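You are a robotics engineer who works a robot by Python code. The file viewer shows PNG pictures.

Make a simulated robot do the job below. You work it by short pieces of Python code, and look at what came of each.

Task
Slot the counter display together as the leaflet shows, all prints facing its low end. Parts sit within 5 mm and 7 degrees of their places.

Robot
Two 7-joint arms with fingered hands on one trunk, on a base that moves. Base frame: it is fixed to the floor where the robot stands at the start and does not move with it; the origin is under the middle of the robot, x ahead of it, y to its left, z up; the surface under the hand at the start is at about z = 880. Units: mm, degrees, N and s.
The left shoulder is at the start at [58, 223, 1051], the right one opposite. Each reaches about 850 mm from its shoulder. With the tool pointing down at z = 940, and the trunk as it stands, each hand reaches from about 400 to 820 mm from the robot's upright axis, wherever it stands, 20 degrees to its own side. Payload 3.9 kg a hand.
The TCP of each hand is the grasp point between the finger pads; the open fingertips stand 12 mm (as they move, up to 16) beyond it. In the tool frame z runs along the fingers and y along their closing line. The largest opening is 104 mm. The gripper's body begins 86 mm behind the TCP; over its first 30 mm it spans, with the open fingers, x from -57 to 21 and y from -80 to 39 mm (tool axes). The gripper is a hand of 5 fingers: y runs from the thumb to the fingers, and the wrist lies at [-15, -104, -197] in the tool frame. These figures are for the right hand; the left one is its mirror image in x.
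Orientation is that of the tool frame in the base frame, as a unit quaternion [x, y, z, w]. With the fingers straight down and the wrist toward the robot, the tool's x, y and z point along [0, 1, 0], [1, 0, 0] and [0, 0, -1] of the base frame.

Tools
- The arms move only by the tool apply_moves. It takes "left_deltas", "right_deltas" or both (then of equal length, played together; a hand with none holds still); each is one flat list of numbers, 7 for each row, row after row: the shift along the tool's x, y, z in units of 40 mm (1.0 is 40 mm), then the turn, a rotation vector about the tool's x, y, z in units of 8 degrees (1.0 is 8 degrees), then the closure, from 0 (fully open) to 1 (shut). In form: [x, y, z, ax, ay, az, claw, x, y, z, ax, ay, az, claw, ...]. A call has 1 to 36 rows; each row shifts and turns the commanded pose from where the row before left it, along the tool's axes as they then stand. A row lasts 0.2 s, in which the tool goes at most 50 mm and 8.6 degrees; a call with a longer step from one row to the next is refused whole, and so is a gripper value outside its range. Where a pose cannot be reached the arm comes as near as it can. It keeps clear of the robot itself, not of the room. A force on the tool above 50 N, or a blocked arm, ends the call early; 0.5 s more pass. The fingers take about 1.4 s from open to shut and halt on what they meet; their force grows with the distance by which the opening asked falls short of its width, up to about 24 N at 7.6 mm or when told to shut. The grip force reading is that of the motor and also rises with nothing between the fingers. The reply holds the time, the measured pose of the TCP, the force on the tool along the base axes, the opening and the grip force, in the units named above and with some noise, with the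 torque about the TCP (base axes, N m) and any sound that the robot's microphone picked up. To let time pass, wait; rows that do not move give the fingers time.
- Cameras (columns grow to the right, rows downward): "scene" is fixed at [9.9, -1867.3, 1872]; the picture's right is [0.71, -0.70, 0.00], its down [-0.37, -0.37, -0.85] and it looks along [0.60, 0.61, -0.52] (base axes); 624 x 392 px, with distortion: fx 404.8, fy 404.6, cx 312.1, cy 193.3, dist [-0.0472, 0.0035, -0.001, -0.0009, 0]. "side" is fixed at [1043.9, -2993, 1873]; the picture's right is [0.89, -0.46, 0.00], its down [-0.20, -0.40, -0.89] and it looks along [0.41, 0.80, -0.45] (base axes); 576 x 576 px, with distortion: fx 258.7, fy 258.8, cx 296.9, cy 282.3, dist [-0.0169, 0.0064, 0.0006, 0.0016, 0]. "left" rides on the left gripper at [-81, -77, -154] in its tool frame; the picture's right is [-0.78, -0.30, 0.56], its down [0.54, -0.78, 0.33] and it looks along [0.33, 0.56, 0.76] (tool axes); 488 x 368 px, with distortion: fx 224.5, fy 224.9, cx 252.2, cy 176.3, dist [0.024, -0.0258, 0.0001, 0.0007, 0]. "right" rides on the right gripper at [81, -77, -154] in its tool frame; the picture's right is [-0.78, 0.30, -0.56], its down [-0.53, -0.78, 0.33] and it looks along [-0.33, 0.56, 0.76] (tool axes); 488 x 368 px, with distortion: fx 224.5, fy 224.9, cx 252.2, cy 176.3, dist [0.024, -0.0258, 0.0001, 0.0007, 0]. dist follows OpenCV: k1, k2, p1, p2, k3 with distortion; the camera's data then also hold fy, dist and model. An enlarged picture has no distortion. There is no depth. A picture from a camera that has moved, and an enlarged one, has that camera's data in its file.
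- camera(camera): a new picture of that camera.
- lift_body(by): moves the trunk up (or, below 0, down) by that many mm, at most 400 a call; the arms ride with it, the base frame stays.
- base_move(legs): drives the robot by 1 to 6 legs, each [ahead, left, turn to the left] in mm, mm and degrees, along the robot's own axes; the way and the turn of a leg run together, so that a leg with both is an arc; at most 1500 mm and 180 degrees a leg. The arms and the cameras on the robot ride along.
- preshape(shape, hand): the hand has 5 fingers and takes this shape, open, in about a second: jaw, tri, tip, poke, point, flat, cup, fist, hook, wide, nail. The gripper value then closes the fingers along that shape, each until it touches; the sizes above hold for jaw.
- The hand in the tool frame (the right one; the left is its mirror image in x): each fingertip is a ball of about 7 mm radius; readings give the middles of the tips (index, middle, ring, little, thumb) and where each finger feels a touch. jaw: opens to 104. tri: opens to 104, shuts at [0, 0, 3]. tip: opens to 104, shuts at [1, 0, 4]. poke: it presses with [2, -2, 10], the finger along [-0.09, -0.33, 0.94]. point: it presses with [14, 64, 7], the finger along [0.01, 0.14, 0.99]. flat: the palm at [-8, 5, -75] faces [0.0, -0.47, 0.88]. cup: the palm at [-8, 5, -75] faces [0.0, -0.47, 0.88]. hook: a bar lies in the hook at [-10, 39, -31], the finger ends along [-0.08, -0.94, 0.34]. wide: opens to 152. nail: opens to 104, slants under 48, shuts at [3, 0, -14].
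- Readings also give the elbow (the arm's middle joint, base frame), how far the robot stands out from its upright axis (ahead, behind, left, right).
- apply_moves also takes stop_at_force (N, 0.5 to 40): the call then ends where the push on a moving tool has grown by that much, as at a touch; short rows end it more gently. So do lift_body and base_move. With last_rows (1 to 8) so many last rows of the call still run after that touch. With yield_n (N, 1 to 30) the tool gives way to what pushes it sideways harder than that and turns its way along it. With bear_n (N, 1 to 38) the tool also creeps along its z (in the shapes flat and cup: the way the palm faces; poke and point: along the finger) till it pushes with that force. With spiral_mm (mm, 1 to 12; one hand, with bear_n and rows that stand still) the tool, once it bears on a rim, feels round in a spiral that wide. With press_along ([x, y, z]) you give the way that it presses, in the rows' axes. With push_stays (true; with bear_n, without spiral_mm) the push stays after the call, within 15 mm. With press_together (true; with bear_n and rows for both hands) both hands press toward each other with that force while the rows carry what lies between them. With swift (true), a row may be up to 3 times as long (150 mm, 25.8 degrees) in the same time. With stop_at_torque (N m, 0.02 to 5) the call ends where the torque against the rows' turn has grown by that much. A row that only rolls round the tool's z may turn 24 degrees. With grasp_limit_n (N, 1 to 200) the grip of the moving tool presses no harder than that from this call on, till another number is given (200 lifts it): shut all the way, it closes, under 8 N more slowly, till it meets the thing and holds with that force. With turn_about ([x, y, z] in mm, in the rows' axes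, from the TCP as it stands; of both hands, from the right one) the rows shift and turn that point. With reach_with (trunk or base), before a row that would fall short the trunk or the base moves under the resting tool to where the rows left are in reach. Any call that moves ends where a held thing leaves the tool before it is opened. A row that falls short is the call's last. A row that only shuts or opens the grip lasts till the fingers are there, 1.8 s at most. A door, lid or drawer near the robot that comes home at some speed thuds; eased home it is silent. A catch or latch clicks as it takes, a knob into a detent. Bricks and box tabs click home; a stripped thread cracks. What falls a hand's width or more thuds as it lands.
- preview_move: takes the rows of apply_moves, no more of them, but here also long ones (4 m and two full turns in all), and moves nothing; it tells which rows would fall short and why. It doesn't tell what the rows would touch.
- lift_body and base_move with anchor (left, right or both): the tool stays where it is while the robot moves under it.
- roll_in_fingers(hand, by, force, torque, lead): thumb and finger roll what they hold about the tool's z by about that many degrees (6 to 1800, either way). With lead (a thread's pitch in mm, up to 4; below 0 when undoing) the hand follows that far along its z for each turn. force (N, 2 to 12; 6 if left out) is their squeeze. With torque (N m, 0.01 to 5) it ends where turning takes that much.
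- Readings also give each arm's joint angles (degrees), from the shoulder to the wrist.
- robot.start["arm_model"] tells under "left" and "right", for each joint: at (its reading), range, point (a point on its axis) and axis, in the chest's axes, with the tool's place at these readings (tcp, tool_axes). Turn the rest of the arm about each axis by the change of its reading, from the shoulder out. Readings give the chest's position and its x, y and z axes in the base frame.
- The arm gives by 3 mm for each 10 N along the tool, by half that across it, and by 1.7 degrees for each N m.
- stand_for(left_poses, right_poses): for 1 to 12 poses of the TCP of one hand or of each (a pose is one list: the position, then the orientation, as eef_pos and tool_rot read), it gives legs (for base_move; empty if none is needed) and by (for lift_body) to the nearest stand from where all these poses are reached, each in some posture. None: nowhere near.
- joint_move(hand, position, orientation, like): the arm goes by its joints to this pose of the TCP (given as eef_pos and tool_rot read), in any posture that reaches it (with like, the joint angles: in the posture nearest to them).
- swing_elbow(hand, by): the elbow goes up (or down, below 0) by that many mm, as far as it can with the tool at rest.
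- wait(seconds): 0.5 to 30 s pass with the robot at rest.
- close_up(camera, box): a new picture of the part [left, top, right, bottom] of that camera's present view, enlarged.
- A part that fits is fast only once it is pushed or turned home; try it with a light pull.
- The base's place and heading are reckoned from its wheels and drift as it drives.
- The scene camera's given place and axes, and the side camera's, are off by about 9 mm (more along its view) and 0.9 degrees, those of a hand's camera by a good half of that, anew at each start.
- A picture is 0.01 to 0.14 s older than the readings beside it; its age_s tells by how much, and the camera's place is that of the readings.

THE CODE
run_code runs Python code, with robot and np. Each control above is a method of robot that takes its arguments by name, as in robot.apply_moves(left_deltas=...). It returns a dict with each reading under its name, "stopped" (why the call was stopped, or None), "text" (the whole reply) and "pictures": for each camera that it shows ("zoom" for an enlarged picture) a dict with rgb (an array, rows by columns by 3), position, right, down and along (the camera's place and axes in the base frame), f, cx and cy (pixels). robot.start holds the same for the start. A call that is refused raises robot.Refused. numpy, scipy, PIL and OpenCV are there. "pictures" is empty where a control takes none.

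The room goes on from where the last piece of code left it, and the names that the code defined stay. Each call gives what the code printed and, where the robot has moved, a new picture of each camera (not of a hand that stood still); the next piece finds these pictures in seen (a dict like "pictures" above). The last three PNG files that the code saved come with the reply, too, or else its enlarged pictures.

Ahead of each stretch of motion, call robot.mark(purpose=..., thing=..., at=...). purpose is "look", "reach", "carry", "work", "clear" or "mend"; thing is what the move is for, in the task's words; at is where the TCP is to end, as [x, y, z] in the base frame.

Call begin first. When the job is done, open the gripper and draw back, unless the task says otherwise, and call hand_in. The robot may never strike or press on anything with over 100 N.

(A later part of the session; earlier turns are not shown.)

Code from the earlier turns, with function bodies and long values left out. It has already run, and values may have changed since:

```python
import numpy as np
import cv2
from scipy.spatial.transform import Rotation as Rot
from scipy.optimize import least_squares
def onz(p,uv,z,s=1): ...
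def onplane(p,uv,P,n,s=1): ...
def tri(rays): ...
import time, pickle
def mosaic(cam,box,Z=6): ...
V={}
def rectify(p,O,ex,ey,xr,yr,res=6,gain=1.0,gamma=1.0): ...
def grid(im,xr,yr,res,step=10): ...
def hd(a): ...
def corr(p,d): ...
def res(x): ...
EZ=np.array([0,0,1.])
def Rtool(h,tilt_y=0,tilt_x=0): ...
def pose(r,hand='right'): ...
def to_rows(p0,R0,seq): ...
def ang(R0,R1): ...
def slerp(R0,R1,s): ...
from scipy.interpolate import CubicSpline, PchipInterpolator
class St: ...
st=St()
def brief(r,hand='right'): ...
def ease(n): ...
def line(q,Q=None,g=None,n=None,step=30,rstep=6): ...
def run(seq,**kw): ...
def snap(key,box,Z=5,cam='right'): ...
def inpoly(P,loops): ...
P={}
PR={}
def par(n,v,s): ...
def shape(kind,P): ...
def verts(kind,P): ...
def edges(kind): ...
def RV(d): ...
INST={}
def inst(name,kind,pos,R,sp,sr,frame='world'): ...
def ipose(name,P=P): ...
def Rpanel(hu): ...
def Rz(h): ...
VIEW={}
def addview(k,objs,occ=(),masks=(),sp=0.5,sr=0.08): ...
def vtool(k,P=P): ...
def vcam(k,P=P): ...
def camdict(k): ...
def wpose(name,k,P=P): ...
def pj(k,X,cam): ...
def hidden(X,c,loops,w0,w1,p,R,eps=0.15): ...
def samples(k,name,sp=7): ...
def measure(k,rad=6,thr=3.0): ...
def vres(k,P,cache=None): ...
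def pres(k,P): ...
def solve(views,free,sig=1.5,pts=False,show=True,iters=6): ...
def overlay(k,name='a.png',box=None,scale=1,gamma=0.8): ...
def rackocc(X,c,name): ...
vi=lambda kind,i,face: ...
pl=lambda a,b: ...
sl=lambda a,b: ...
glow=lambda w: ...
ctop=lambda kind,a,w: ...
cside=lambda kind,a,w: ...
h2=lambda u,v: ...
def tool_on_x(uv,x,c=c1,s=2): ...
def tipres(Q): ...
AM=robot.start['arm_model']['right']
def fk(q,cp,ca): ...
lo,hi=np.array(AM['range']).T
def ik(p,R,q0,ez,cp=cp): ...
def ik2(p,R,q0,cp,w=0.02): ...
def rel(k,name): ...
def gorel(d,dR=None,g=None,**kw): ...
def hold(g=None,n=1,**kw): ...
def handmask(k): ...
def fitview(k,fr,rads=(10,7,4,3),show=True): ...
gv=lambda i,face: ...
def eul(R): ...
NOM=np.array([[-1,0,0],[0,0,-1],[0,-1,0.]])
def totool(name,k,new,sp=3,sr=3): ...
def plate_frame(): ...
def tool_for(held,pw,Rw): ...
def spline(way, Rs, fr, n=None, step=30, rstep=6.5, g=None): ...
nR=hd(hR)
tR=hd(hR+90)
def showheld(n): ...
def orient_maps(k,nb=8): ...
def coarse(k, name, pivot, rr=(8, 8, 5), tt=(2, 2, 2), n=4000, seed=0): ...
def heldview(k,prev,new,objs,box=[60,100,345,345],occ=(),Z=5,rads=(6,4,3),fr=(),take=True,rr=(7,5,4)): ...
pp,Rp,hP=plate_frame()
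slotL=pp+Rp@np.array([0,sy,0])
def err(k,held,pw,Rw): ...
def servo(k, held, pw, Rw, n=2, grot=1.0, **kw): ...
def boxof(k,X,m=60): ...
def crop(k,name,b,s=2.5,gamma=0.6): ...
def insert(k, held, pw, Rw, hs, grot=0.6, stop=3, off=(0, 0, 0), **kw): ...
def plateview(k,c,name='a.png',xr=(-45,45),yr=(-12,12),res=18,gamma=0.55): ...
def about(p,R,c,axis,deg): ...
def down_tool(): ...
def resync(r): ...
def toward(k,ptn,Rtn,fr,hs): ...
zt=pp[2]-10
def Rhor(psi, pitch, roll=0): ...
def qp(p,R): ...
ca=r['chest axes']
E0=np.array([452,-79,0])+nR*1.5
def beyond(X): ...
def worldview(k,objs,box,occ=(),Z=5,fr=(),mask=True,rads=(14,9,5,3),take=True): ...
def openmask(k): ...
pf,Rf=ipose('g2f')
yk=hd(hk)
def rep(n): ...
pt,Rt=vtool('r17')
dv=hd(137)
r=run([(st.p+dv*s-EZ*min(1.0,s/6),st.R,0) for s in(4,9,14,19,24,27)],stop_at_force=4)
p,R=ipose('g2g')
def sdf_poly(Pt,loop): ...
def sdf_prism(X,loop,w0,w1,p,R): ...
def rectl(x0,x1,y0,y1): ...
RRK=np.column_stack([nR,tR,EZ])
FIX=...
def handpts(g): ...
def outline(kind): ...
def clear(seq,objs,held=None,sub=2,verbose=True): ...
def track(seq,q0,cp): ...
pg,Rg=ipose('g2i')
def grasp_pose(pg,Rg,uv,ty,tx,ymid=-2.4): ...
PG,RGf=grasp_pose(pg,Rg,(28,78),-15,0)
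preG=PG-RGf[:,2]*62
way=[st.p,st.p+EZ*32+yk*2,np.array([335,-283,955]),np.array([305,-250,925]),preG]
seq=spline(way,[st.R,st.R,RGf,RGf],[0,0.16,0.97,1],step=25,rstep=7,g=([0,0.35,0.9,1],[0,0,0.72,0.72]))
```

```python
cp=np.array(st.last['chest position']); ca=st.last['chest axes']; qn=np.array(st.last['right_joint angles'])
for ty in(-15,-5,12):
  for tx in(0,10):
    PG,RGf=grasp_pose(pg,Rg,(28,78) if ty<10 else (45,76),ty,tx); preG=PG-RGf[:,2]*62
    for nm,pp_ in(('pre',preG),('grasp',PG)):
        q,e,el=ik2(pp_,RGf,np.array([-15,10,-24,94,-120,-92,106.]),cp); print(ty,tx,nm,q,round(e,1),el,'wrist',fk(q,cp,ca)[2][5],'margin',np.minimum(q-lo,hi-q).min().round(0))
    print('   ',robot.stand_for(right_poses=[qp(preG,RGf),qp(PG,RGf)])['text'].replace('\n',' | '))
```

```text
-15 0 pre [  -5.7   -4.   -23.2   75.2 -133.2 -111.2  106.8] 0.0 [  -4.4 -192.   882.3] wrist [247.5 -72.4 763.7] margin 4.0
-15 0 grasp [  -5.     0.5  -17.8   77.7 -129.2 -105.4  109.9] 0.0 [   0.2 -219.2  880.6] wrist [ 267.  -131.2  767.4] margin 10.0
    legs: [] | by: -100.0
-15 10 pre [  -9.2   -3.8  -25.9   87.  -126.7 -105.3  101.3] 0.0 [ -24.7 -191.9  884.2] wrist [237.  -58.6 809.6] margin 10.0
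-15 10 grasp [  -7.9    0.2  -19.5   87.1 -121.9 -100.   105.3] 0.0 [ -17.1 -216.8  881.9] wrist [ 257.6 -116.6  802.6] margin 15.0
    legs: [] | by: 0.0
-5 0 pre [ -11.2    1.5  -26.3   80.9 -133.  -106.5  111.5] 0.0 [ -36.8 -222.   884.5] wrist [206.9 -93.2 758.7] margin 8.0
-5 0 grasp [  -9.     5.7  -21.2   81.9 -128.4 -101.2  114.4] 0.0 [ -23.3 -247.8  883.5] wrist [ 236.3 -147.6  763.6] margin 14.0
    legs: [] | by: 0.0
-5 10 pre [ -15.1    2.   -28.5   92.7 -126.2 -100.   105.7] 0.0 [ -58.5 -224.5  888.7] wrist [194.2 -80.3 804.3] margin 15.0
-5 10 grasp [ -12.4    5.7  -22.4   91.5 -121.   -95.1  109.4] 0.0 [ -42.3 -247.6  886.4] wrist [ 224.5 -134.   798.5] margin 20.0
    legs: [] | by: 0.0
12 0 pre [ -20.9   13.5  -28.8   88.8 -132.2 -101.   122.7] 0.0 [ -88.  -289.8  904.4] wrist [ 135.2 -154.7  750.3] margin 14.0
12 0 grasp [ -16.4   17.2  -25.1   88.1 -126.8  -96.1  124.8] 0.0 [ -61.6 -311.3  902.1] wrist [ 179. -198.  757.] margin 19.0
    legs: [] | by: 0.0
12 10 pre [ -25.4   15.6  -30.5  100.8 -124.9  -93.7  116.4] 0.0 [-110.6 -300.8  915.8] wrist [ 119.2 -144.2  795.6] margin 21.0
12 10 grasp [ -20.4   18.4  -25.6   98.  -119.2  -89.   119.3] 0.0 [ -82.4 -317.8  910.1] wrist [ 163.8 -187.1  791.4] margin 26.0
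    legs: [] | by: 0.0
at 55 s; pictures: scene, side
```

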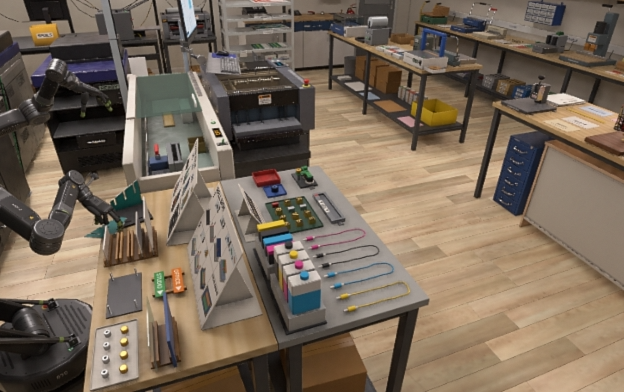

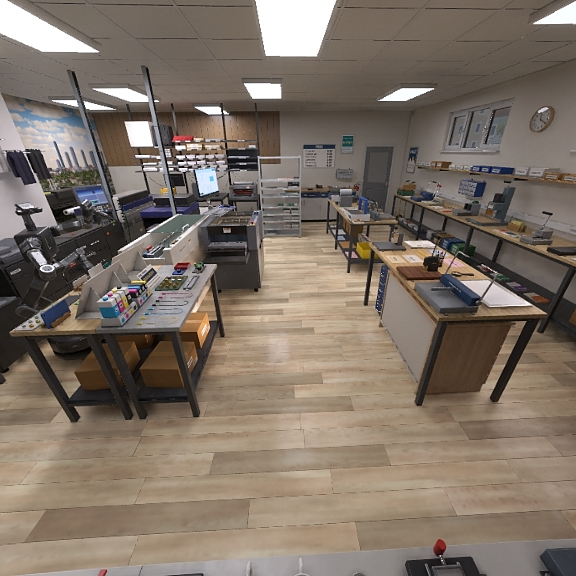

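```python
PG,RGf=grasp_pose(pg,Rg,(45,76),10,5); preG=PG-RGf[:,2]*66
qpre,e,el=ik2(preG,RGf,np.array([-25,15,-30,100,-125,-93,116.]),cp); print(qpre,e)
up0=st.p+EZ*45+yk*2
qup=track([(up0,st.R,0)],qn,cp)[0]; print(qup)
def jpath(qs,n=200):
    qs=np.array(qs); s=np.r_[0,np.cumsum(np.linalg.norm(np.diff(qs,axis=0),axis=1))]; f=PchipInterpolator(s/s[-1],qs)
    return [fk(f(t),cp,ca)[:2] for t in np.linspace(0,1,n)]
def orth(R): u_,_,v_=np.linalg.svd(R); return u_@v_
JP=jpath([qup,qpre],13)
for p_,R_ in JP: print(p_,'z',R_[:,2].round(2).tolist(),'x',R_[:,0].round(2).tolist())
_=clear([(p_,orth(R_),0.5) for p_,R_ in JP],['g2i','gL','redr','yelr','plate'],sub=1)
```

```text
[ -22.8   12.8  -29.6   94.4 -129.3  -97.9  118.4] 0.02207554635865513
[  53.4   60.9  -61.1  129.6   39.5 -115.   113. ]
[ 378.5 -323.1  944.1] z [0.0, 0.0, -1.0] x [0.86, 0.51, 0.0]
[ 410.8 -324.3  931.5] z [0.14, -0.04, -0.99] x [0.87, 0.48, 0.11]
[ 435.3 -327.1  920.7] z [0.28, -0.1, -0.96] x [0.87, 0.45, 0.2]
[ 451.  -331.8  911.3] z [0.39, -0.17, -0.91] x [0.85, 0.43, 0.29]
[ 457.5 -337.8  903.2] z [0.48, -0.25, -0.84] x [0.83, 0.42, 0.36]
[ 454.8 -344.2  896.4] z [0.56, -0.34, -0.76] x [0.81, 0.41, 0.41]
[ 443.4 -349.7  890.9] z [0.6, -0.43, -0.67] x [0.79, 0.42, 0.44]
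[ 424.3 -352.5  887. ] z [0.63, -0.53, -0.57] x [0.78, 0.44, 0.45]
[ 399.  -350.8  884.8] z [0.64, -0.62, -0.45] x [0.76, 0.48, 0.44]
[ 369.2 -343.2  884. ] z [0.65, -0.68, -0.33] x [0.76, 0.52, 0.39]
[ 336.8 -328.4  884. ] z [0.65, -0.73, -0.21] x [0.75, 0.58, 0.32]
[ 303.3 -305.9  883.7] z [0.66, -0.74, -0.09] x [0.74, 0.64, 0.21]
[ 269.7 -275.6  881.9] z [0.69, -0.72, 0.02] x [0.72, 0.69, 0.08]
0 [ 378.5 -323.1  944.1] 0.5 {'hand': (37.7, 'g2i')}
1 [ 410.8 -324.3  931.5] 0.5 {'hand': (24.7, 'g2i')}
2 [ 435.3 -327.1  920.7] 0.5 {'hand': (7.1, 'g2i')}
3 [ 451.  -331.8  911.3] 0.5 {'hand': (-0.8, 'g2i')}
4 [ 457.5 -337.8  903.2] 0.5 {'hand': (-11.4, 'plate')}
5 [ 454.8 -344.2  896.4] 0.5 {'hand': (-12.1, 'plate')}
6 [ 443.4 -349.7  890.9] 0.5 {'hand': (-19.5, 'table')}
7 [ 424.3 -352.5  887. ] 0.5 {'hand': (-24.4, 'table')}
8 [ 399.  -350.8  884.8] 0.5 {'hand': (-26.0, 'table')}
9 [ 369.2 -343.2  884. ] 0.5 {'hand': (-19.8, 'table')}
10 [ 336.8 -328.4  884. ] 0.5 {'hand': (-10.0, 'g2i')}
11 [ 303.3 -305.9  883.7] 0.5 {'hand': (12.8, 'g2i')}
12 [ 269.7 -275.6  881.9] 0.5 {'hand': (26.8, 'g2i')}
at 55 s; pictures: none, as the robot has not moved
```

```python
def mk(hm,pm,fm,via):
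    Rm=Rhor(hm,pm)
    way=[st.p,st.p+EZ*34+yk*2]+via+[preG]
    return spline(way,[st.R,st.R,Rm,RGf,RGf],[0,0.14,fm,0.98,1],step=28,rstep=7.5,g=([0,0.3,0.85,1],[0,0,0.72,0.72]))
cands={}
for vi_,via in enumerate(([np.array([335,-315,950]),np.array([280,-290,925])],[np.array([340,-340,960]),np.array([270,-330,935])])):
  for hm in(-45,-25,-5,15):
    for pm in(-65,-40):
        try:
            sq=mk(hm,pm,0.5,via)
            t=robot.preview_move(right_deltas=to_rows(st.p,st.R,sq+[(PG,RGf,0.76)]))['text'].split('\n')[0]
        except Exception as ex: t=str(ex)
        cands[(vi_,hm,pm)]=sq
        c=clear(sq[2:],['g2i','gL','redr','yelr','plate'],sub=1,verbose=False)
        print(vi_,hm,pm,len(sq),min(x['hand'] for x in c),t[:170])
```

```text
0 -45 -65 17 (15.0, 'g2i') right hand would fall short: row 6, 7, 8, 9, 10, 11, 12, 13, 14, 15, 16, 17, 18 (row 6: joint 4, 6 at its end (1 is at the shoulder); short by 17.0 mm and 7.0 degrees; an
0 -45 -40 17 (13.5, 'g2i') right hand would fall short: row 7, 8, 9, 10, 11, 12, 13, 14, 15, 16, 17, 18 (row 7: joint 3, 6 at its end (1 is at the shoulder); short by 10.0 mm and 6.0 degrees; anoth
0 -25 -65 19 (14.5, 'g2i') right hand would fall short: row 6, 7, 8, 9, 10, 11, 12, 13, 14, 15, 16, 17 (row 6: joint 4 at its end (1 is at the shoulder); short by 14.0 mm and 7.0 degrees; another p
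0 -25 -40 18 (13.5, 'g2i') right hand would fall short: row 6, 7, 8, 9, 10, 11, 12 (row 6: joint 4, 6 at its end (1 is at the shoulder); short by 5.0 mm and 3.0 degrees; another posture of the arm 
0 -5 -65 22 (13.9, 'g2i') right hand would fall short: row 6, 7, 8, 9, 10, 11, 12, 13, 14, 15, 16, 17, 18, 19, 20, 21, 22 (row 6: joint 4 at its end (1 is at the shoulder); short by 6.0 mm and 3.0
0 -5 -40 21 (13.4, 'g2i') right hand would fall short: row 6, 7, 8, 9, 10, 11, 12, 13, 14, 15, 16, 17 (row 6: joint 4 at its end (1 is at the shoulder); short by 5.0 mm and 4.0 degrees; another po
0 15 -65 26 (13.4, 'g2i') right hand would fall short: row 7, 8, 9, 10, 11, 12, 13, 14, 15, 16, 17, 18, 19, 20, 21, 22, 23, 24, 25, 26, 27 (row 7: joint 4 at its end (1 is at the shoulder); short 
0 15 -40 25 (12.6, 'g2i') right hand would fall short: row 7, 8, 9, 10, 11, 12, 13, 14, 15, 16, 17, 18, 19, 20, 21, 22 (row 7: joint 4 at its end (1 is at the shoulder); short by 11.0 mm and 8.0 d
1 -45 -65 18 (1.8, 'g2i') right hand would fall short: row 5, 6, 7, 8, 9, 10, 11, 12, 13, 14, 15, 16, 17, 18, 19 (row 5: joint 4, 6 at its end (1 is at the shoulder); short by 4.0 mm and 1.0 degre
1 -45 -40 17 (1.9, 'g2i') right hand would fall short: row 7, 8, 9, 10, 11, 12, 13, 14, 15, 16, 17, 18 (row 7: joint 3, 4, 6 at its end (1 is at the shoulder); short by 12.0 mm and 7.0 degrees; an
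1 -25 -65 20 (1.9, 'g2i') right hand would fall short: row 6, 7, 8, 9, 10, 11, 12, 13, 14, 15, 16, 17, 18, 19, 20, 21 (row 6: joint 4 at its end (1 is at the shoulder); short by 15.0 mm and 7.0 de
1 -25 -40 19 (2.8, 'g2i') right hand would fall short: row 6, 7, 8, 9, 10, 11, 12, 13, 14, 15 (row 6: joint 4 at its end (1 is at the shoulder); short by 10.0 mm and 6.0 degrees; another posture o
1 -5 -65 23 (1.8, 'g2i') right hand would fall short: row 6, 7, 8, 9, 10, 11, 12, 13, 14, 15, 16, 17, 18, 19, 20, 21, 22, 23, 24 (row 6: joint 4 at its end (1 is at the shoulder); short by 8.0 mm
1 -5 -40 22 (2.1, 'g2i') right hand would fall short: row 6, 7, 8, 9, 10, 11, 12, 13, 14, 15, 16, 17, 18, 19, 20 (row 6: joint 4 at its end (1 is at the shoulder); short by 9.0 mm and 6.0 degrees
1 15 -65 26 (1.8, 'g2i') right hand would fall short: row 7, 8, 9, 10, 11, 12, 13, 14, 15, 16, 17, 18, 19, 20, 21, 22, 23, 24, 25, 26, 27 (row 7: joint 4 at its end (1 is at the shoulder); short 
1 15 -40 26 (0.4, 'g2i') right hand would fall short: row 6, 7, 8, 9, 10, 11, 12, 13, 14, 15, 16, 17, 18, 19, 20, 21, 22, 23, 24, 25, 26 (row 6: joint 4 at its end (1 is at the shoulder); short b
at 55 s; pictures: scene, side
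```

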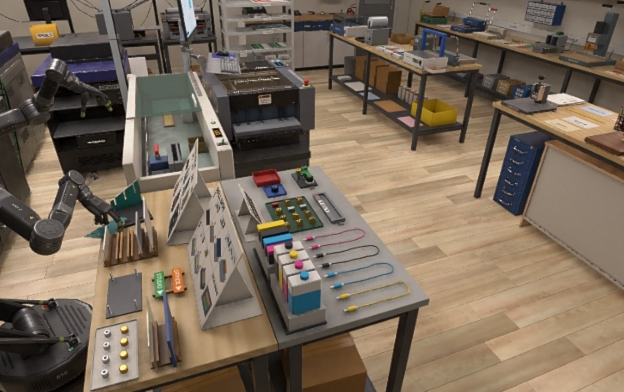

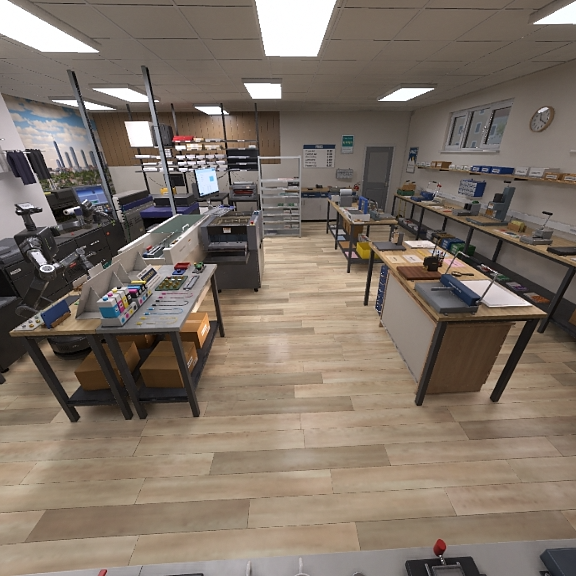

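```python
from scipy.sparse import lil_matrix
AX=np.array(AM['axis']); AX/=np.linalg.norm(AX,axis=1)[:,None]; PT=np.array(AM['point']); AT=np.array(AM['at']); TA=orth(np.array(AM['tool_axes']).T)
KK=[np.array([[0,-a[2],a[1]],[a[2],0,-a[0]],[-a[1],a[0],0]]) for a in AX]; KK2=[k@k for k in KK]
def fkf(q,cp,C):
    R=np.eye(3);t=np.zeros(3);pts=[]; th=np.radians(q-AT)
    for i in range(7):
        pts.append(R@PT[i]+t); Ri=np.eye(3)+np.sin(th[i])*KK[i]+(1-np.cos(th[i]))*KK2[i]; t=t+R@(PT[i]-Ri@PT[i]); R=R@Ri
    return cp+C@(R@np.array(AM['tcp'])+t),C@R@TA,np.array(pts)@C.T+cp
def plan(q0,q1,objs,g,held=None,N=14,cl=20,init=None,ends=(1,1),wq=0.035):
    C=orth(np.array(ca).T); ob=dict(FIX)
    for n in objs:
        lo_,w0,w1=shape(INST[n][0],P); L=lo_[0]; L=L[cv2.convexHull(L.astype(np.float32),returnPoints=False)[:,0]]; ob[n]=(L,w0,w1,*ipose(n))
    body=(rectl(-130,115,-150,150),-650,120,cp,C)
    Xh,rh=handpts(g); Xh,rh=Xh[::2],rh[::2]
    if held:
        hp,hR_=ipose(held); o=outline(INST[held][0])[::3]@hR_.T+hp; Xh=np.vstack([Xh,o]); rh=np.r_[rh,np.full(len(o),2.5)]
    def knot(q,c):
        p_,R_,J=fkf(q,cp,C); X=Xh@R_.T+p_; A=np.array([J[3]+(J[5]-J[3])*t for t in(0,.33,.66)]); X2=np.vstack([X,A]); r2=np.r_[rh,[55,50,45]]
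        d=np.array([(sdf_prism(X2,*o)-r2).min() for o in ob.values()]+[(sdf_prism(X2,*body)-r2).min()+c-12])
        return p_,R_,np.r_[np.maximum(c-d,0)*0.5,np.maximum(12-np.minimum(q-lo,hi-q),0)*0.5]
    cls=[min(cl,ends[0]*i*8+(0 if ends[0]<9 else 99),ends[1]*(N+1-i)*8) for i in range(N+2)]
    def f(x):
        Q=np.vstack([q0,x.reshape(N,7),q1]); K=[knot(q,c) for q,c in zip(Q,cls)]; r=[]
        for i in range(N+1):
            r.append(np.r_[(Q[i+1]-Q[i])*wq,(K[i+1][0]-K[i][0])/28,(K[i+1][1]-K[i][1]).ravel()*5.4,K[i][2]*(i>0)])
        return np.concatenate(r)
    x0=np.linspace(q0,q1,N+2)[1:-1].ravel() if init is None else np.array(init).ravel()
    m=len(f(x0))//(N+1); Sp=lil_matrix(((N+1)*m,N*7))
    for i in range(N+1): Sp[i*m:(i+1)*m,max(0,(i-1)*7):min(N*7,(i+1)*7)]=1
    s=least_squares(f,x0,jac_sparsity=Sp,max_nfev=60,diff_step=None,x_scale=10.)
    Q=np.vstack([q0,s.x.reshape(N,7),q1]); print('cost',round(s.cost,1))
    return Q,[fkf(q,cp,C)[:2] for q in Q]
def through(poses,g,step=28,rstep=7.5,p_end=None,R_end=None):
    # smooth rows through planned poses, from the present commanded pose to the exact end pose
    ps=np.array([a for a,b in poses]); Rs=[b for a,b in poses]
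    W=np.vstack([st.p,ps]); Rs=[st.R]+Rs
    if p_end is not None: W[-1]=p_end; Rs[-1]=R_end
    c=np.r_[0,np.cumsum([np.hypot(np.linalg.norm(W[i+1]-W[i])/step,ang(Rs[i],Rs[i+1])/rstep) for i in range(len(W)-1)])]
    n=int(np.ceil(c[-1]))+2; sp=np.ones(n); sp[0]=.45; sp[1]=.85; sp[-1]=.35; sp[-2]=.75; cc=np.cumsum(sp)/sp.sum()*c[-1]
    f=PchipInterpolator(c,W); from scipy.spatial.transform import RotationSpline
    rs=RotationSpline(c,Rot.from_matrix(np.array(Rs)))
    return [(f(x),rs(min(x,c[-1])).as_matrix(),float(np.interp(x/c[-1],g[0],g[1]))) for x in cc]
t=time.time()
up0=st.p+EZ*30+yk*3
qup=track([(up0,st.R,0)],qn,cp)[0]
# start guess: lifted well above the bench
ini=[]
for s in np.linspace(0,1,16)[1:-1]:
    q=qup+(qpre-qup)*s; p_,R_,_=fk(q,cp,ca); ini.append(track([(p_+EZ*110*np.sin(np.pi*s)-nR*30*np.sin(np.pi*s),orth(R_),0)],q,cp)[0])
Q,PS=plan(qup,qpre,['g2i','gL','redr','yelr','plate'],0.5,init=ini,ends=(3,3))
print(time.time()-t)
for q,(p_,R_) in zip(Q,PS): print(q,p_,'z',R_[:,2].round(2).tolist())
seq=through(PS,([0,0.1,0.4,1],[0,0,0.72,0.72]),p_end=preG,R_end=RGf)
c=clear(seq,['g2i','gL','redr','yelr','plate'],verbose=False); print(len(seq),[x['hand'] for x in c])
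print(robot.preview_move(right_deltas=to_rows(st.p,st.R,seq+[(PG,RGf,0.76)]))['text'])
```

```text
cost 24.1
20.760661125183105
[  46.5   59.3  -55.9  128.8   35.1 -115.   110.6] [ 379.  -324.   929.1] z [0.0, 0.0, -1.0]
[  48.9   62.7  -61.7  129.6   30.4 -104.3  114.3] [ 403.  -319.1  927.6] z [0.14, 0.04, -0.99]
[  52.5   62.1  -67.6  130.6   24.6 -103.9  118.5] [ 415.5 -314.2  934.9] z [0.24, 0.01, -0.97]
[  56.8   62.1  -75.   131.5   18.3 -104.   123. ] [ 424.8 -314.4  942.5] z [0.34, -0.03, -0.94]
[  12.4   33.9  -24.2  131.9  -21.4 -104.1   82.5] [ 429.9 -314.9  950. ] z [0.45, -0.13, -0.89]
[  11.5   33.8  -27.6  132.1  -30.3 -103.9   84.7] [ 427.2 -317.5  956.9] z [0.51, -0.21, -0.84]
[  10.2   34.5  -31.6  132.1  -38.8 -103.9   87.8] [ 420.4 -319.4  961. ] z [0.56, -0.29, -0.78]
[   7.4   34.   -34.3  131.9  -48.5 -103.8   89.6] [ 407.6 -321.2  963.3] z [0.6, -0.36, -0.71]
[   3.4   31.9  -35.6  131.   -59.4 -103.4   90.7] [ 390.2 -323.8  962.5] z [0.62, -0.45, -0.65]
[  -0.8   30.2  -36.9  129.   -69.9 -103.1   92.9] [ 371.  -325.6  958.9] z [0.63, -0.53, -0.57]
[  -5.8   28.   -37.   126.   -80.6 -100.9   95.8] [ 352.7 -324.5  953.5] z [0.64, -0.6, -0.48]
[-10.5  25.8 -36.6 122.2 -91.  -98.6  99.6] [ 335.8 -319.5  947.6] z [0.66, -0.65, -0.38]
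[ -14.6   23.6  -36.   117.7 -101.   -96.8  103.7] [ 319.6 -310.8  941.8] z [0.68, -0.68, -0.27]
[ -17.7   22.1  -35.3  113.1 -111.1  -95.7  107.7] [ 305.2 -299.6  940.4] z [0.7, -0.7, -0.15]
[ -19.2   19.3  -35.5  101.8 -119.1  -96.   114. ] [ 295.7 -279.5  899. ] z [0.73, -0.68, -0.07]
[ -22.8   12.8  -29.6   94.4 -129.3  -97.9  118.4] [ 269.7 -275.6  881.9] z [0.69, -0.72, 0.02]
21 [(1.5, 'g2i'), (15.9, 'g2i'), (22.5, 'g2i'), (24.5, 'g2i'), (29.3, 'g2i'), (29.9, 'g2i'), (32.4, 'g2i'), (37.8, 'g2i'), (43.3, 'g2i'), (45.9, 'g2i'), (45.7, 'g2i'), (42.8, 'g2i'), (39.0, 'g2i'), (35.0, 'g2i'), (30.9, 'g2i'), (29.9, 'g2i'), (26.7, 'g2i'), (11.5, 'g2i'), (12.0, 'g2i'), (16.2, 'g2i'), (19.0, 'g2i')]
every row is in reach
right fingertips at the last pose, as now bent (base frame): [[319.0, -322.0, 943.0], [306.0, -335.0, 942.0], [258.0, -300.0, 873.0], [246.0, -304.0, 870.0], [320.0, -323.0, 824.0]]
at 55 s; pictures: scene, side
```

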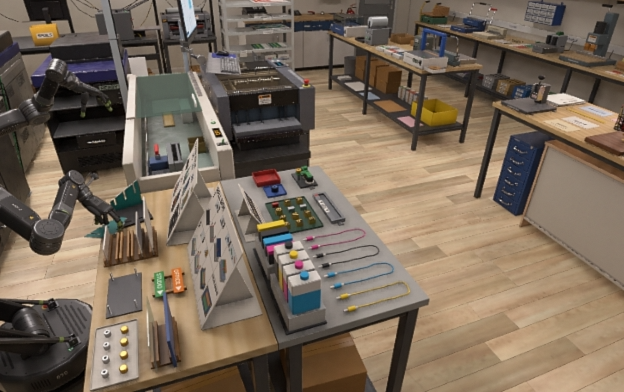

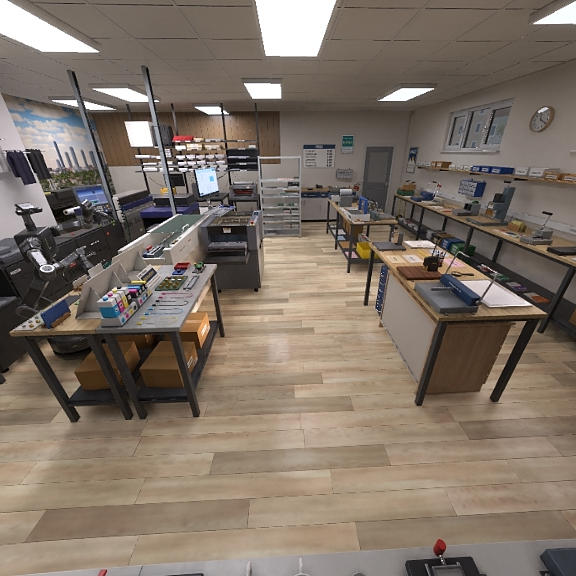

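```python
preG=PG-RGf[:,2]*72
PS2=[(a.copy(),b) for a,b in PS]
newp={0:(379.5,-323.5,931),1:(400,-319,940),2:(414,-315,946),3:(424,-314,952),4:(429,-315,958),5:(427,-316,963),6:(420,-318,966),7:(407,-319,968),8:(390,-320,967),9:(370,-318,965),10:(349,-313,961),11:(326,-304,956),12:(303,-292,948),13:(281,-280,934),14:(267,-272,910)}
for i,v_ in newp.items(): PS2[i]=(np.array(v_,float),PS2[i][1])
seq=through(PS2,([0,0.12,0.45,1],[0,0,0.72,0.72]),p_end=preG,R_end=RGf)
c=clear(seq,['g2i','gL','redr','yelr','plate'],verbose=False,sub=3); print(len(seq),[x['hand'] for x in c])
pv=robot.preview_move(right_deltas=to_rows(st.p,st.R,seq+[(PG,RGf,0.76)]))['text']; print(pv)
if pv.startswith('every row') and min(x['hand'] for x in c[2:])[0]>17:
    robot.mark(purpose='mend',thing='fallen green side panel',at=PG.tolist())
    r=run(seq); print(r['right_joint angles'],r['right_elbow'],r['right_fingertips'])
```

```text
21 [(-1.1, 'g2i'), (13.7, 'g2i'), (27.7, 'g2i'), (34.8, 'g2i'), (40.1, 'g2i'), (39.1, 'g2i'), (39.3, 'g2i'), (41.7, 'g2i'), (45.9, 'g2i'), (49.6, 'g2i'), (50.6, 'g2i'), (49.6, 'g2i'), (47.5, 'g2i'), (45.3, 'g2i'), (42.3, 'g2i'), (39.1, 'g2i'), (35.1, 'g2i'), (29.4, 'g2i'), (23.7, 'g2i'), (23.0, 'g2i'), (23.5, 'g2i')]
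every row is in reach
right fingertips at the last pose, as now bent (base frame): [[318.0, -322.0, 943.0], [305.0, -335.0, 941.0], [258.0, -300.0, 873.0], [246.0, -303.0, 870.0], [320.0, -323.0, 823.0]]
t 60.4 stopped None | p [ 263.5 -270.6  881.4] cmd [ 265.5 -271.3  881.8] dR [0.05, -0.17, -0.18] | F [-0.1, 1.0, 0.1] T [0.03, 0.01, 0.06] | open 28.3 grip 0.1
[-19.0, 18.4, -38.9, 94.2, -124.2, -105.3, 113.3] [-77.0, -315.8, 910.9] [[7.6, 20.4, 2.8], [-8.7, 22.2, 3.7], [-24.7, -6.8, -54.8], [-36.4, -9.1, -61.6], [0.3, -23.4, 3.4]]
at 60 s; pictures: scene, right, side
```

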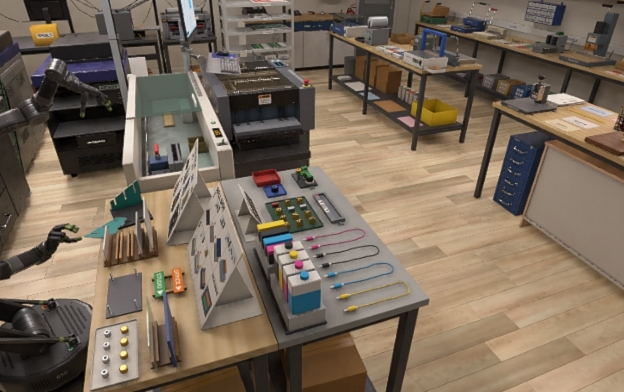

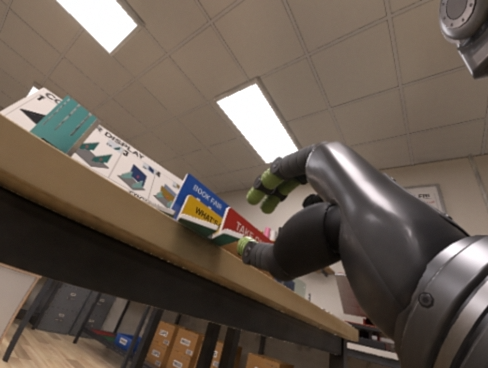

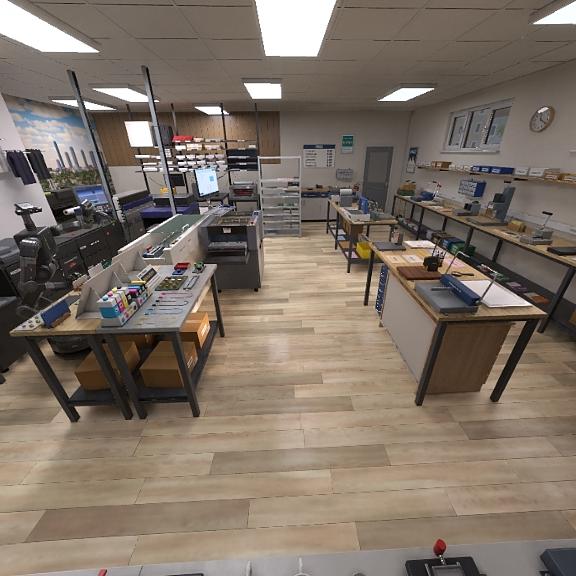

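```python
snap('r19',[20,80,310,290],6)
V['s19']=mosaic('scene',[45,170,175,275],6)
def tableocc(X,c,n):
    return hidden(X,c,[FIX['table'][0]],-35,0,FIX['table'][3],RRK,eps=1.5)
addview('r19',['g2i','gL','redr','yelr','blur'],[tableocc],[handmask('r19')],sp=2.5,sr=0.2)
fitview('r19',['v_r19'],(16,12,8,5,3))
addview('s19',['plate','g2i','gL','redr','yelr','blur'],[lambda X,c,n:(X[:,2]<914)&(n in('yelr','blur','redr'))])
fitview('s19',['g2i'],(4,3))
print(rel('r19','g2i')[0])
overlay('r19','a.png'); overlay('s19','b.png',None,2)
```

```text
r19 n 399 med 0.64 p90 1.57
v_r19 [-0.33, -2.8, 1.02, -0.65, -0.12, -0.04] +- [0.08, 0.08, 0.05, 0.02, 0.02, 0.02]
s19 n 267 med 0.34 p90 1.33
g2i [394.37, -367.87, 892.92, -2.11, -0.82, 2.79] +- [1.63, 6.55, 4.45, 0.41, 0.6, 0.81]
[ 63.  149.7  -5.8]
at 60 s; pictures: a.png, b.png
```

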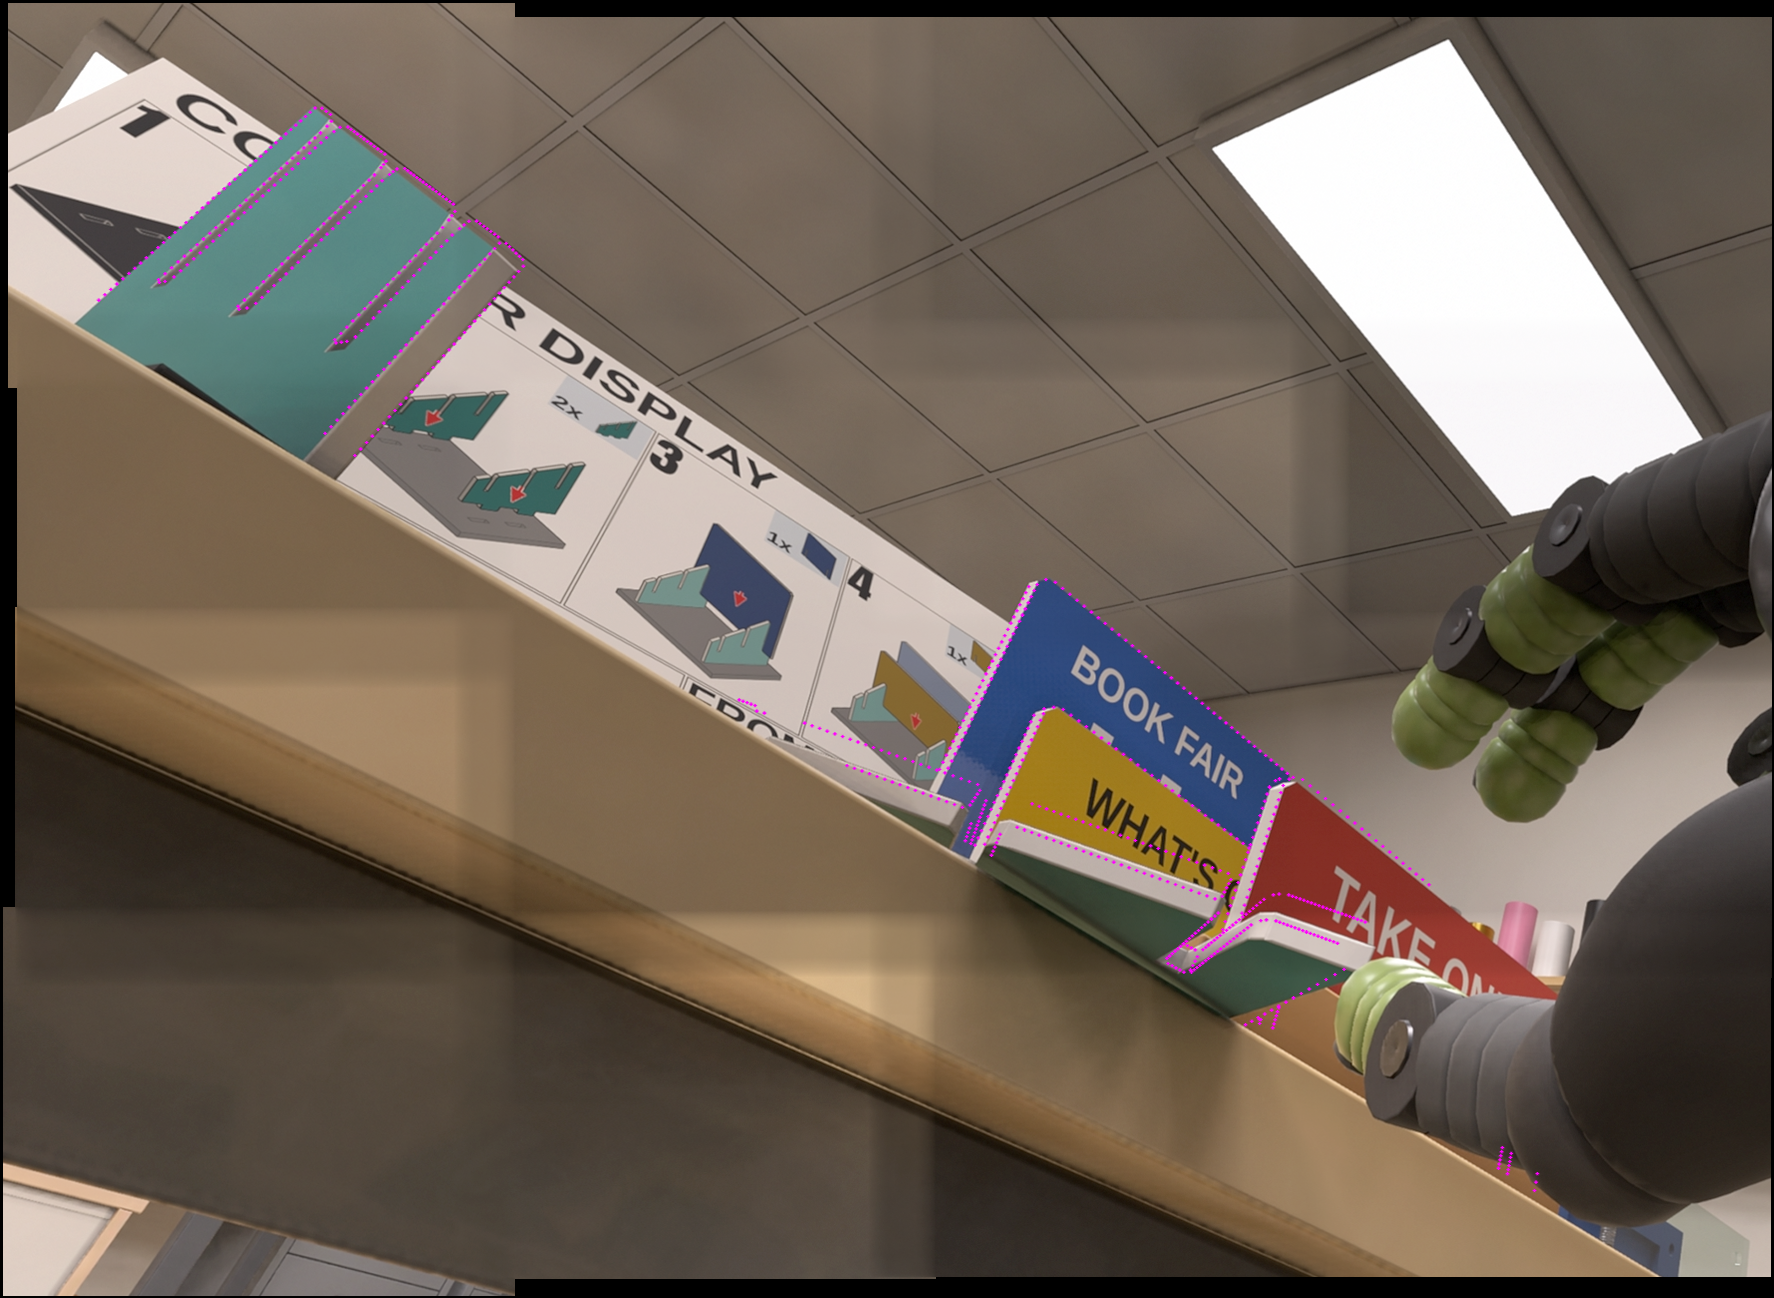

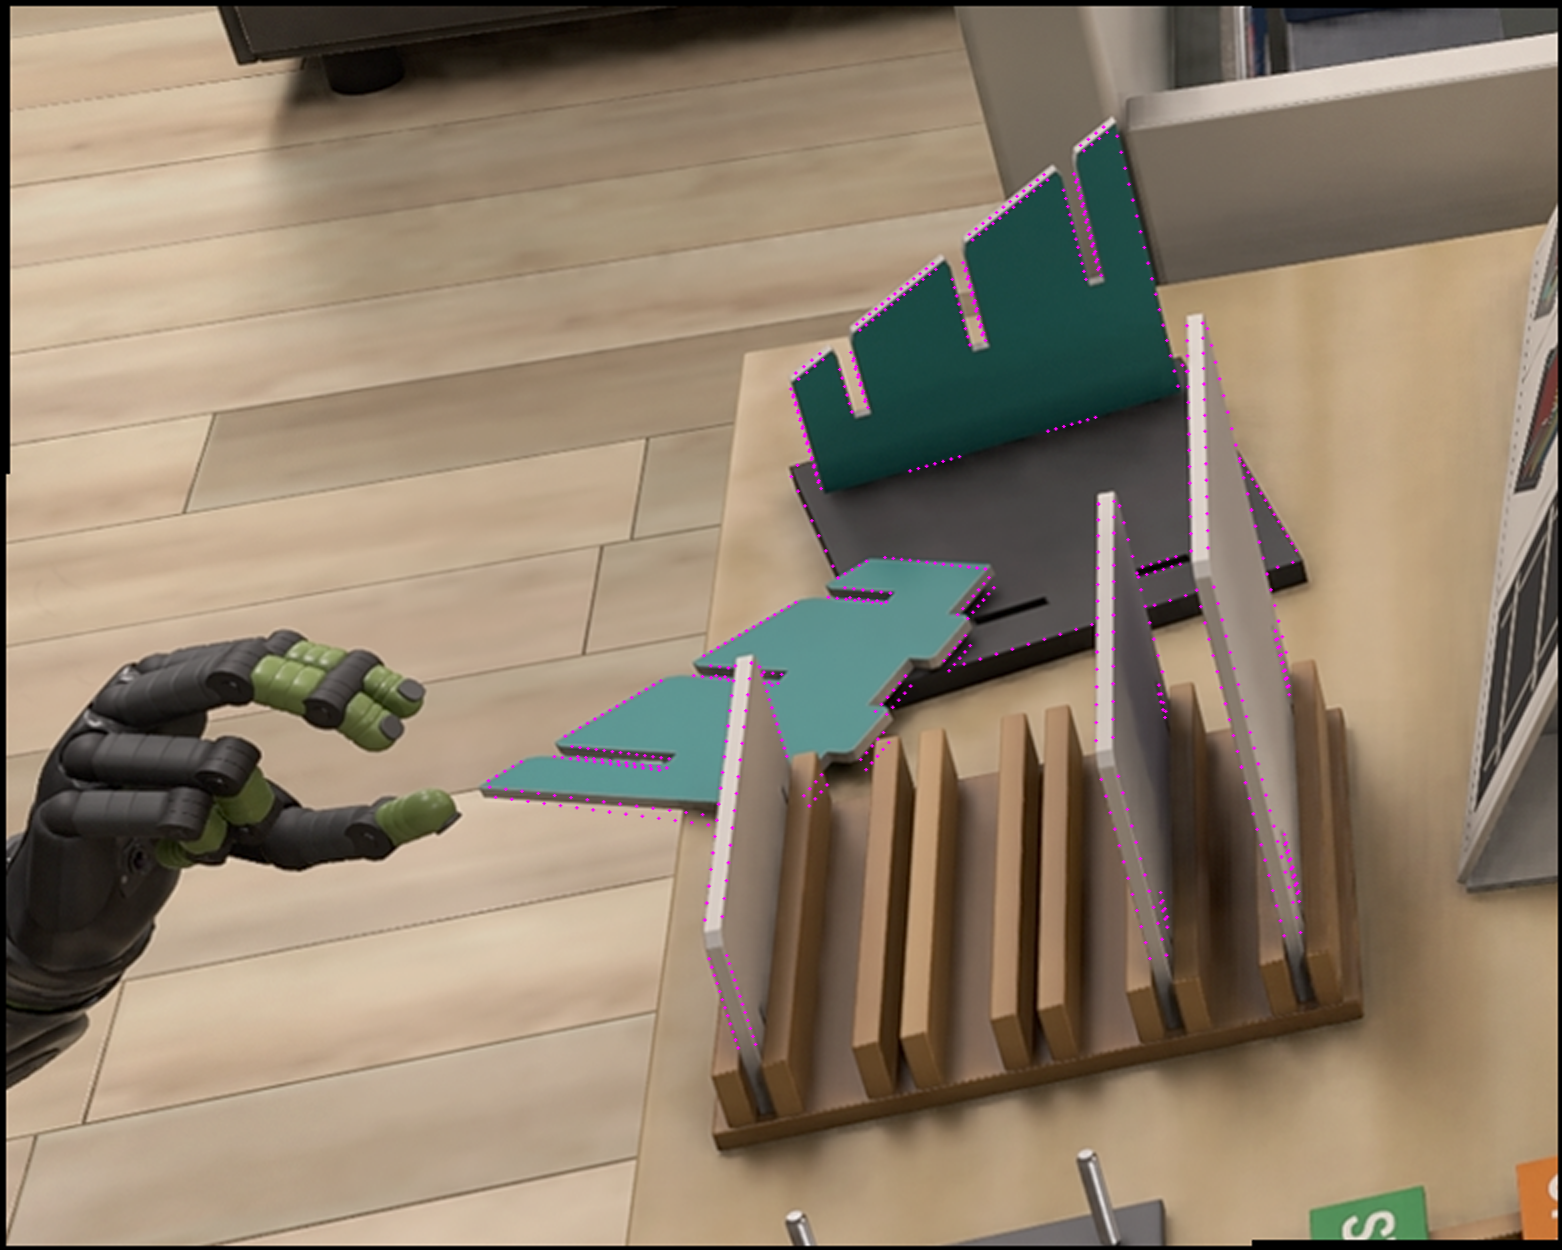

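```python
inst('g2i','green',pg,Rg,4,4); P['v_r19'][:]=0
VIEW['r19']['pts']=[('g2i',gv(i,f),uv) for i,f,uv in[(14,0,(1376,947)),(15,1,(1268,933)),(15,0,(1277,912)),(20,1,(1211,920)),(20,0,(1221,900)),(21,1,(1000,839)),(21,0,(1008,821)),(26,0,(962,807))]]+\
 [('gL',gv(14,0),(314,109)),('gL',gv(33,0),(491,249)),('gL',gv(33,1),(517,268)),('blur',cside('blue',-1,2.5),(1036,585)),('yelr',cside('yellow',-1,2.5),(1039,714)),('redr',cside('red',-1,2.5),(1284,792))]
VIEW['s19']['pts']=[('g2i',gv(i,0),h2(*uv)) for i,uv in[(14,(480,790)),(0,(992,565)),(33,(868,559)),(20,(556,745))]]
inst('gL','green',slotL,Rpanel(hP),.5,[2,.3,.1])
solve(['r19','s19'],['v_r19','g2i','gL'],pts=True)
for rad in(5,4,3):
    measure('r19',rad); measure('s19',3); solve(['r19','s19'],['v_r19','g2i','gL'],show=rad==3)
print(rel('r19','g2i')[0]); rep('g2i')
overlay('r19','a.png',[700,550,1600,1100],1.8); overlay('s19','b.png',[200,250,550,420],4)
```

```text
r19 n 28 med 1.08 p90 4.36
s19 n 8 med 0.77 p90 1.95
v_r19 [-1.13, -1.36, 4.01, -0.36, -0.04, -0.04] +- [0.57, 0.97, 0.58, 0.11, 0.11, 0.12]
g2i [398.76, -361.92, 890.64, -2.94, -0.85, -1.55] +- [1.1, 0.98, 1.88, 1.33, 0.73, 0.79]
gL [493.66, -229.57, 891.8, -0.07, -0.28, 0.02] +- [0.47, 0.47, 0.43, 0.44, 0.24, 0.09]
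r19 n 431 med 0.35 p90 0.86
s19 n 273 med 0.29 p90 1.22
v_r19 [-0.38, -0.52, 3.34, -0.19, 0.02, -0.22] +- [0.19, 0.62, 0.31, 0.05, 0.05, 0.07]
g2i [399.74, -361.97, 891.43, -2.15, -0.54, -1.46] +- [0.31, 0.55, 0.36, 0.16, 0.12, 0.25]
gL [494.63, -229.59, 891.29, -0.09, -0.27, -0.0] +- [0.22, 0.34, 0.31, 0.09, 0.08, 0.07]
[ 60.1 153.2  -8.1]
g2i [ 399.7 -362.   891.4] [[-0.811, -0.573, 0.118], [-0.575, 0.818, 0.018], [-0.107, -0.054, -0.993]]
   (64.8, 119.6) [ 278.7 -301.4  878.1] 65.0
   (45, 80) [ 317.4 -322.4  882.3] 21.0
   (45, 70) [ 323.1 -330.6  882.8] 12.4
   (9, 45) [ 366.7 -330.3  888. ] -27.0
   (64.8, 0) [ 347.2 -399.2  884.5] -38.3
   (-64.8, 0) [ 452.3 -324.7  898.4] -102.3
   (-64.8, 50) [ 423.7 -283.8  895.7] -59.1
   (0, -9) [ 404.9 -369.3  891.9] -78.1
at 60 s; pictures: a.png, b.png
```

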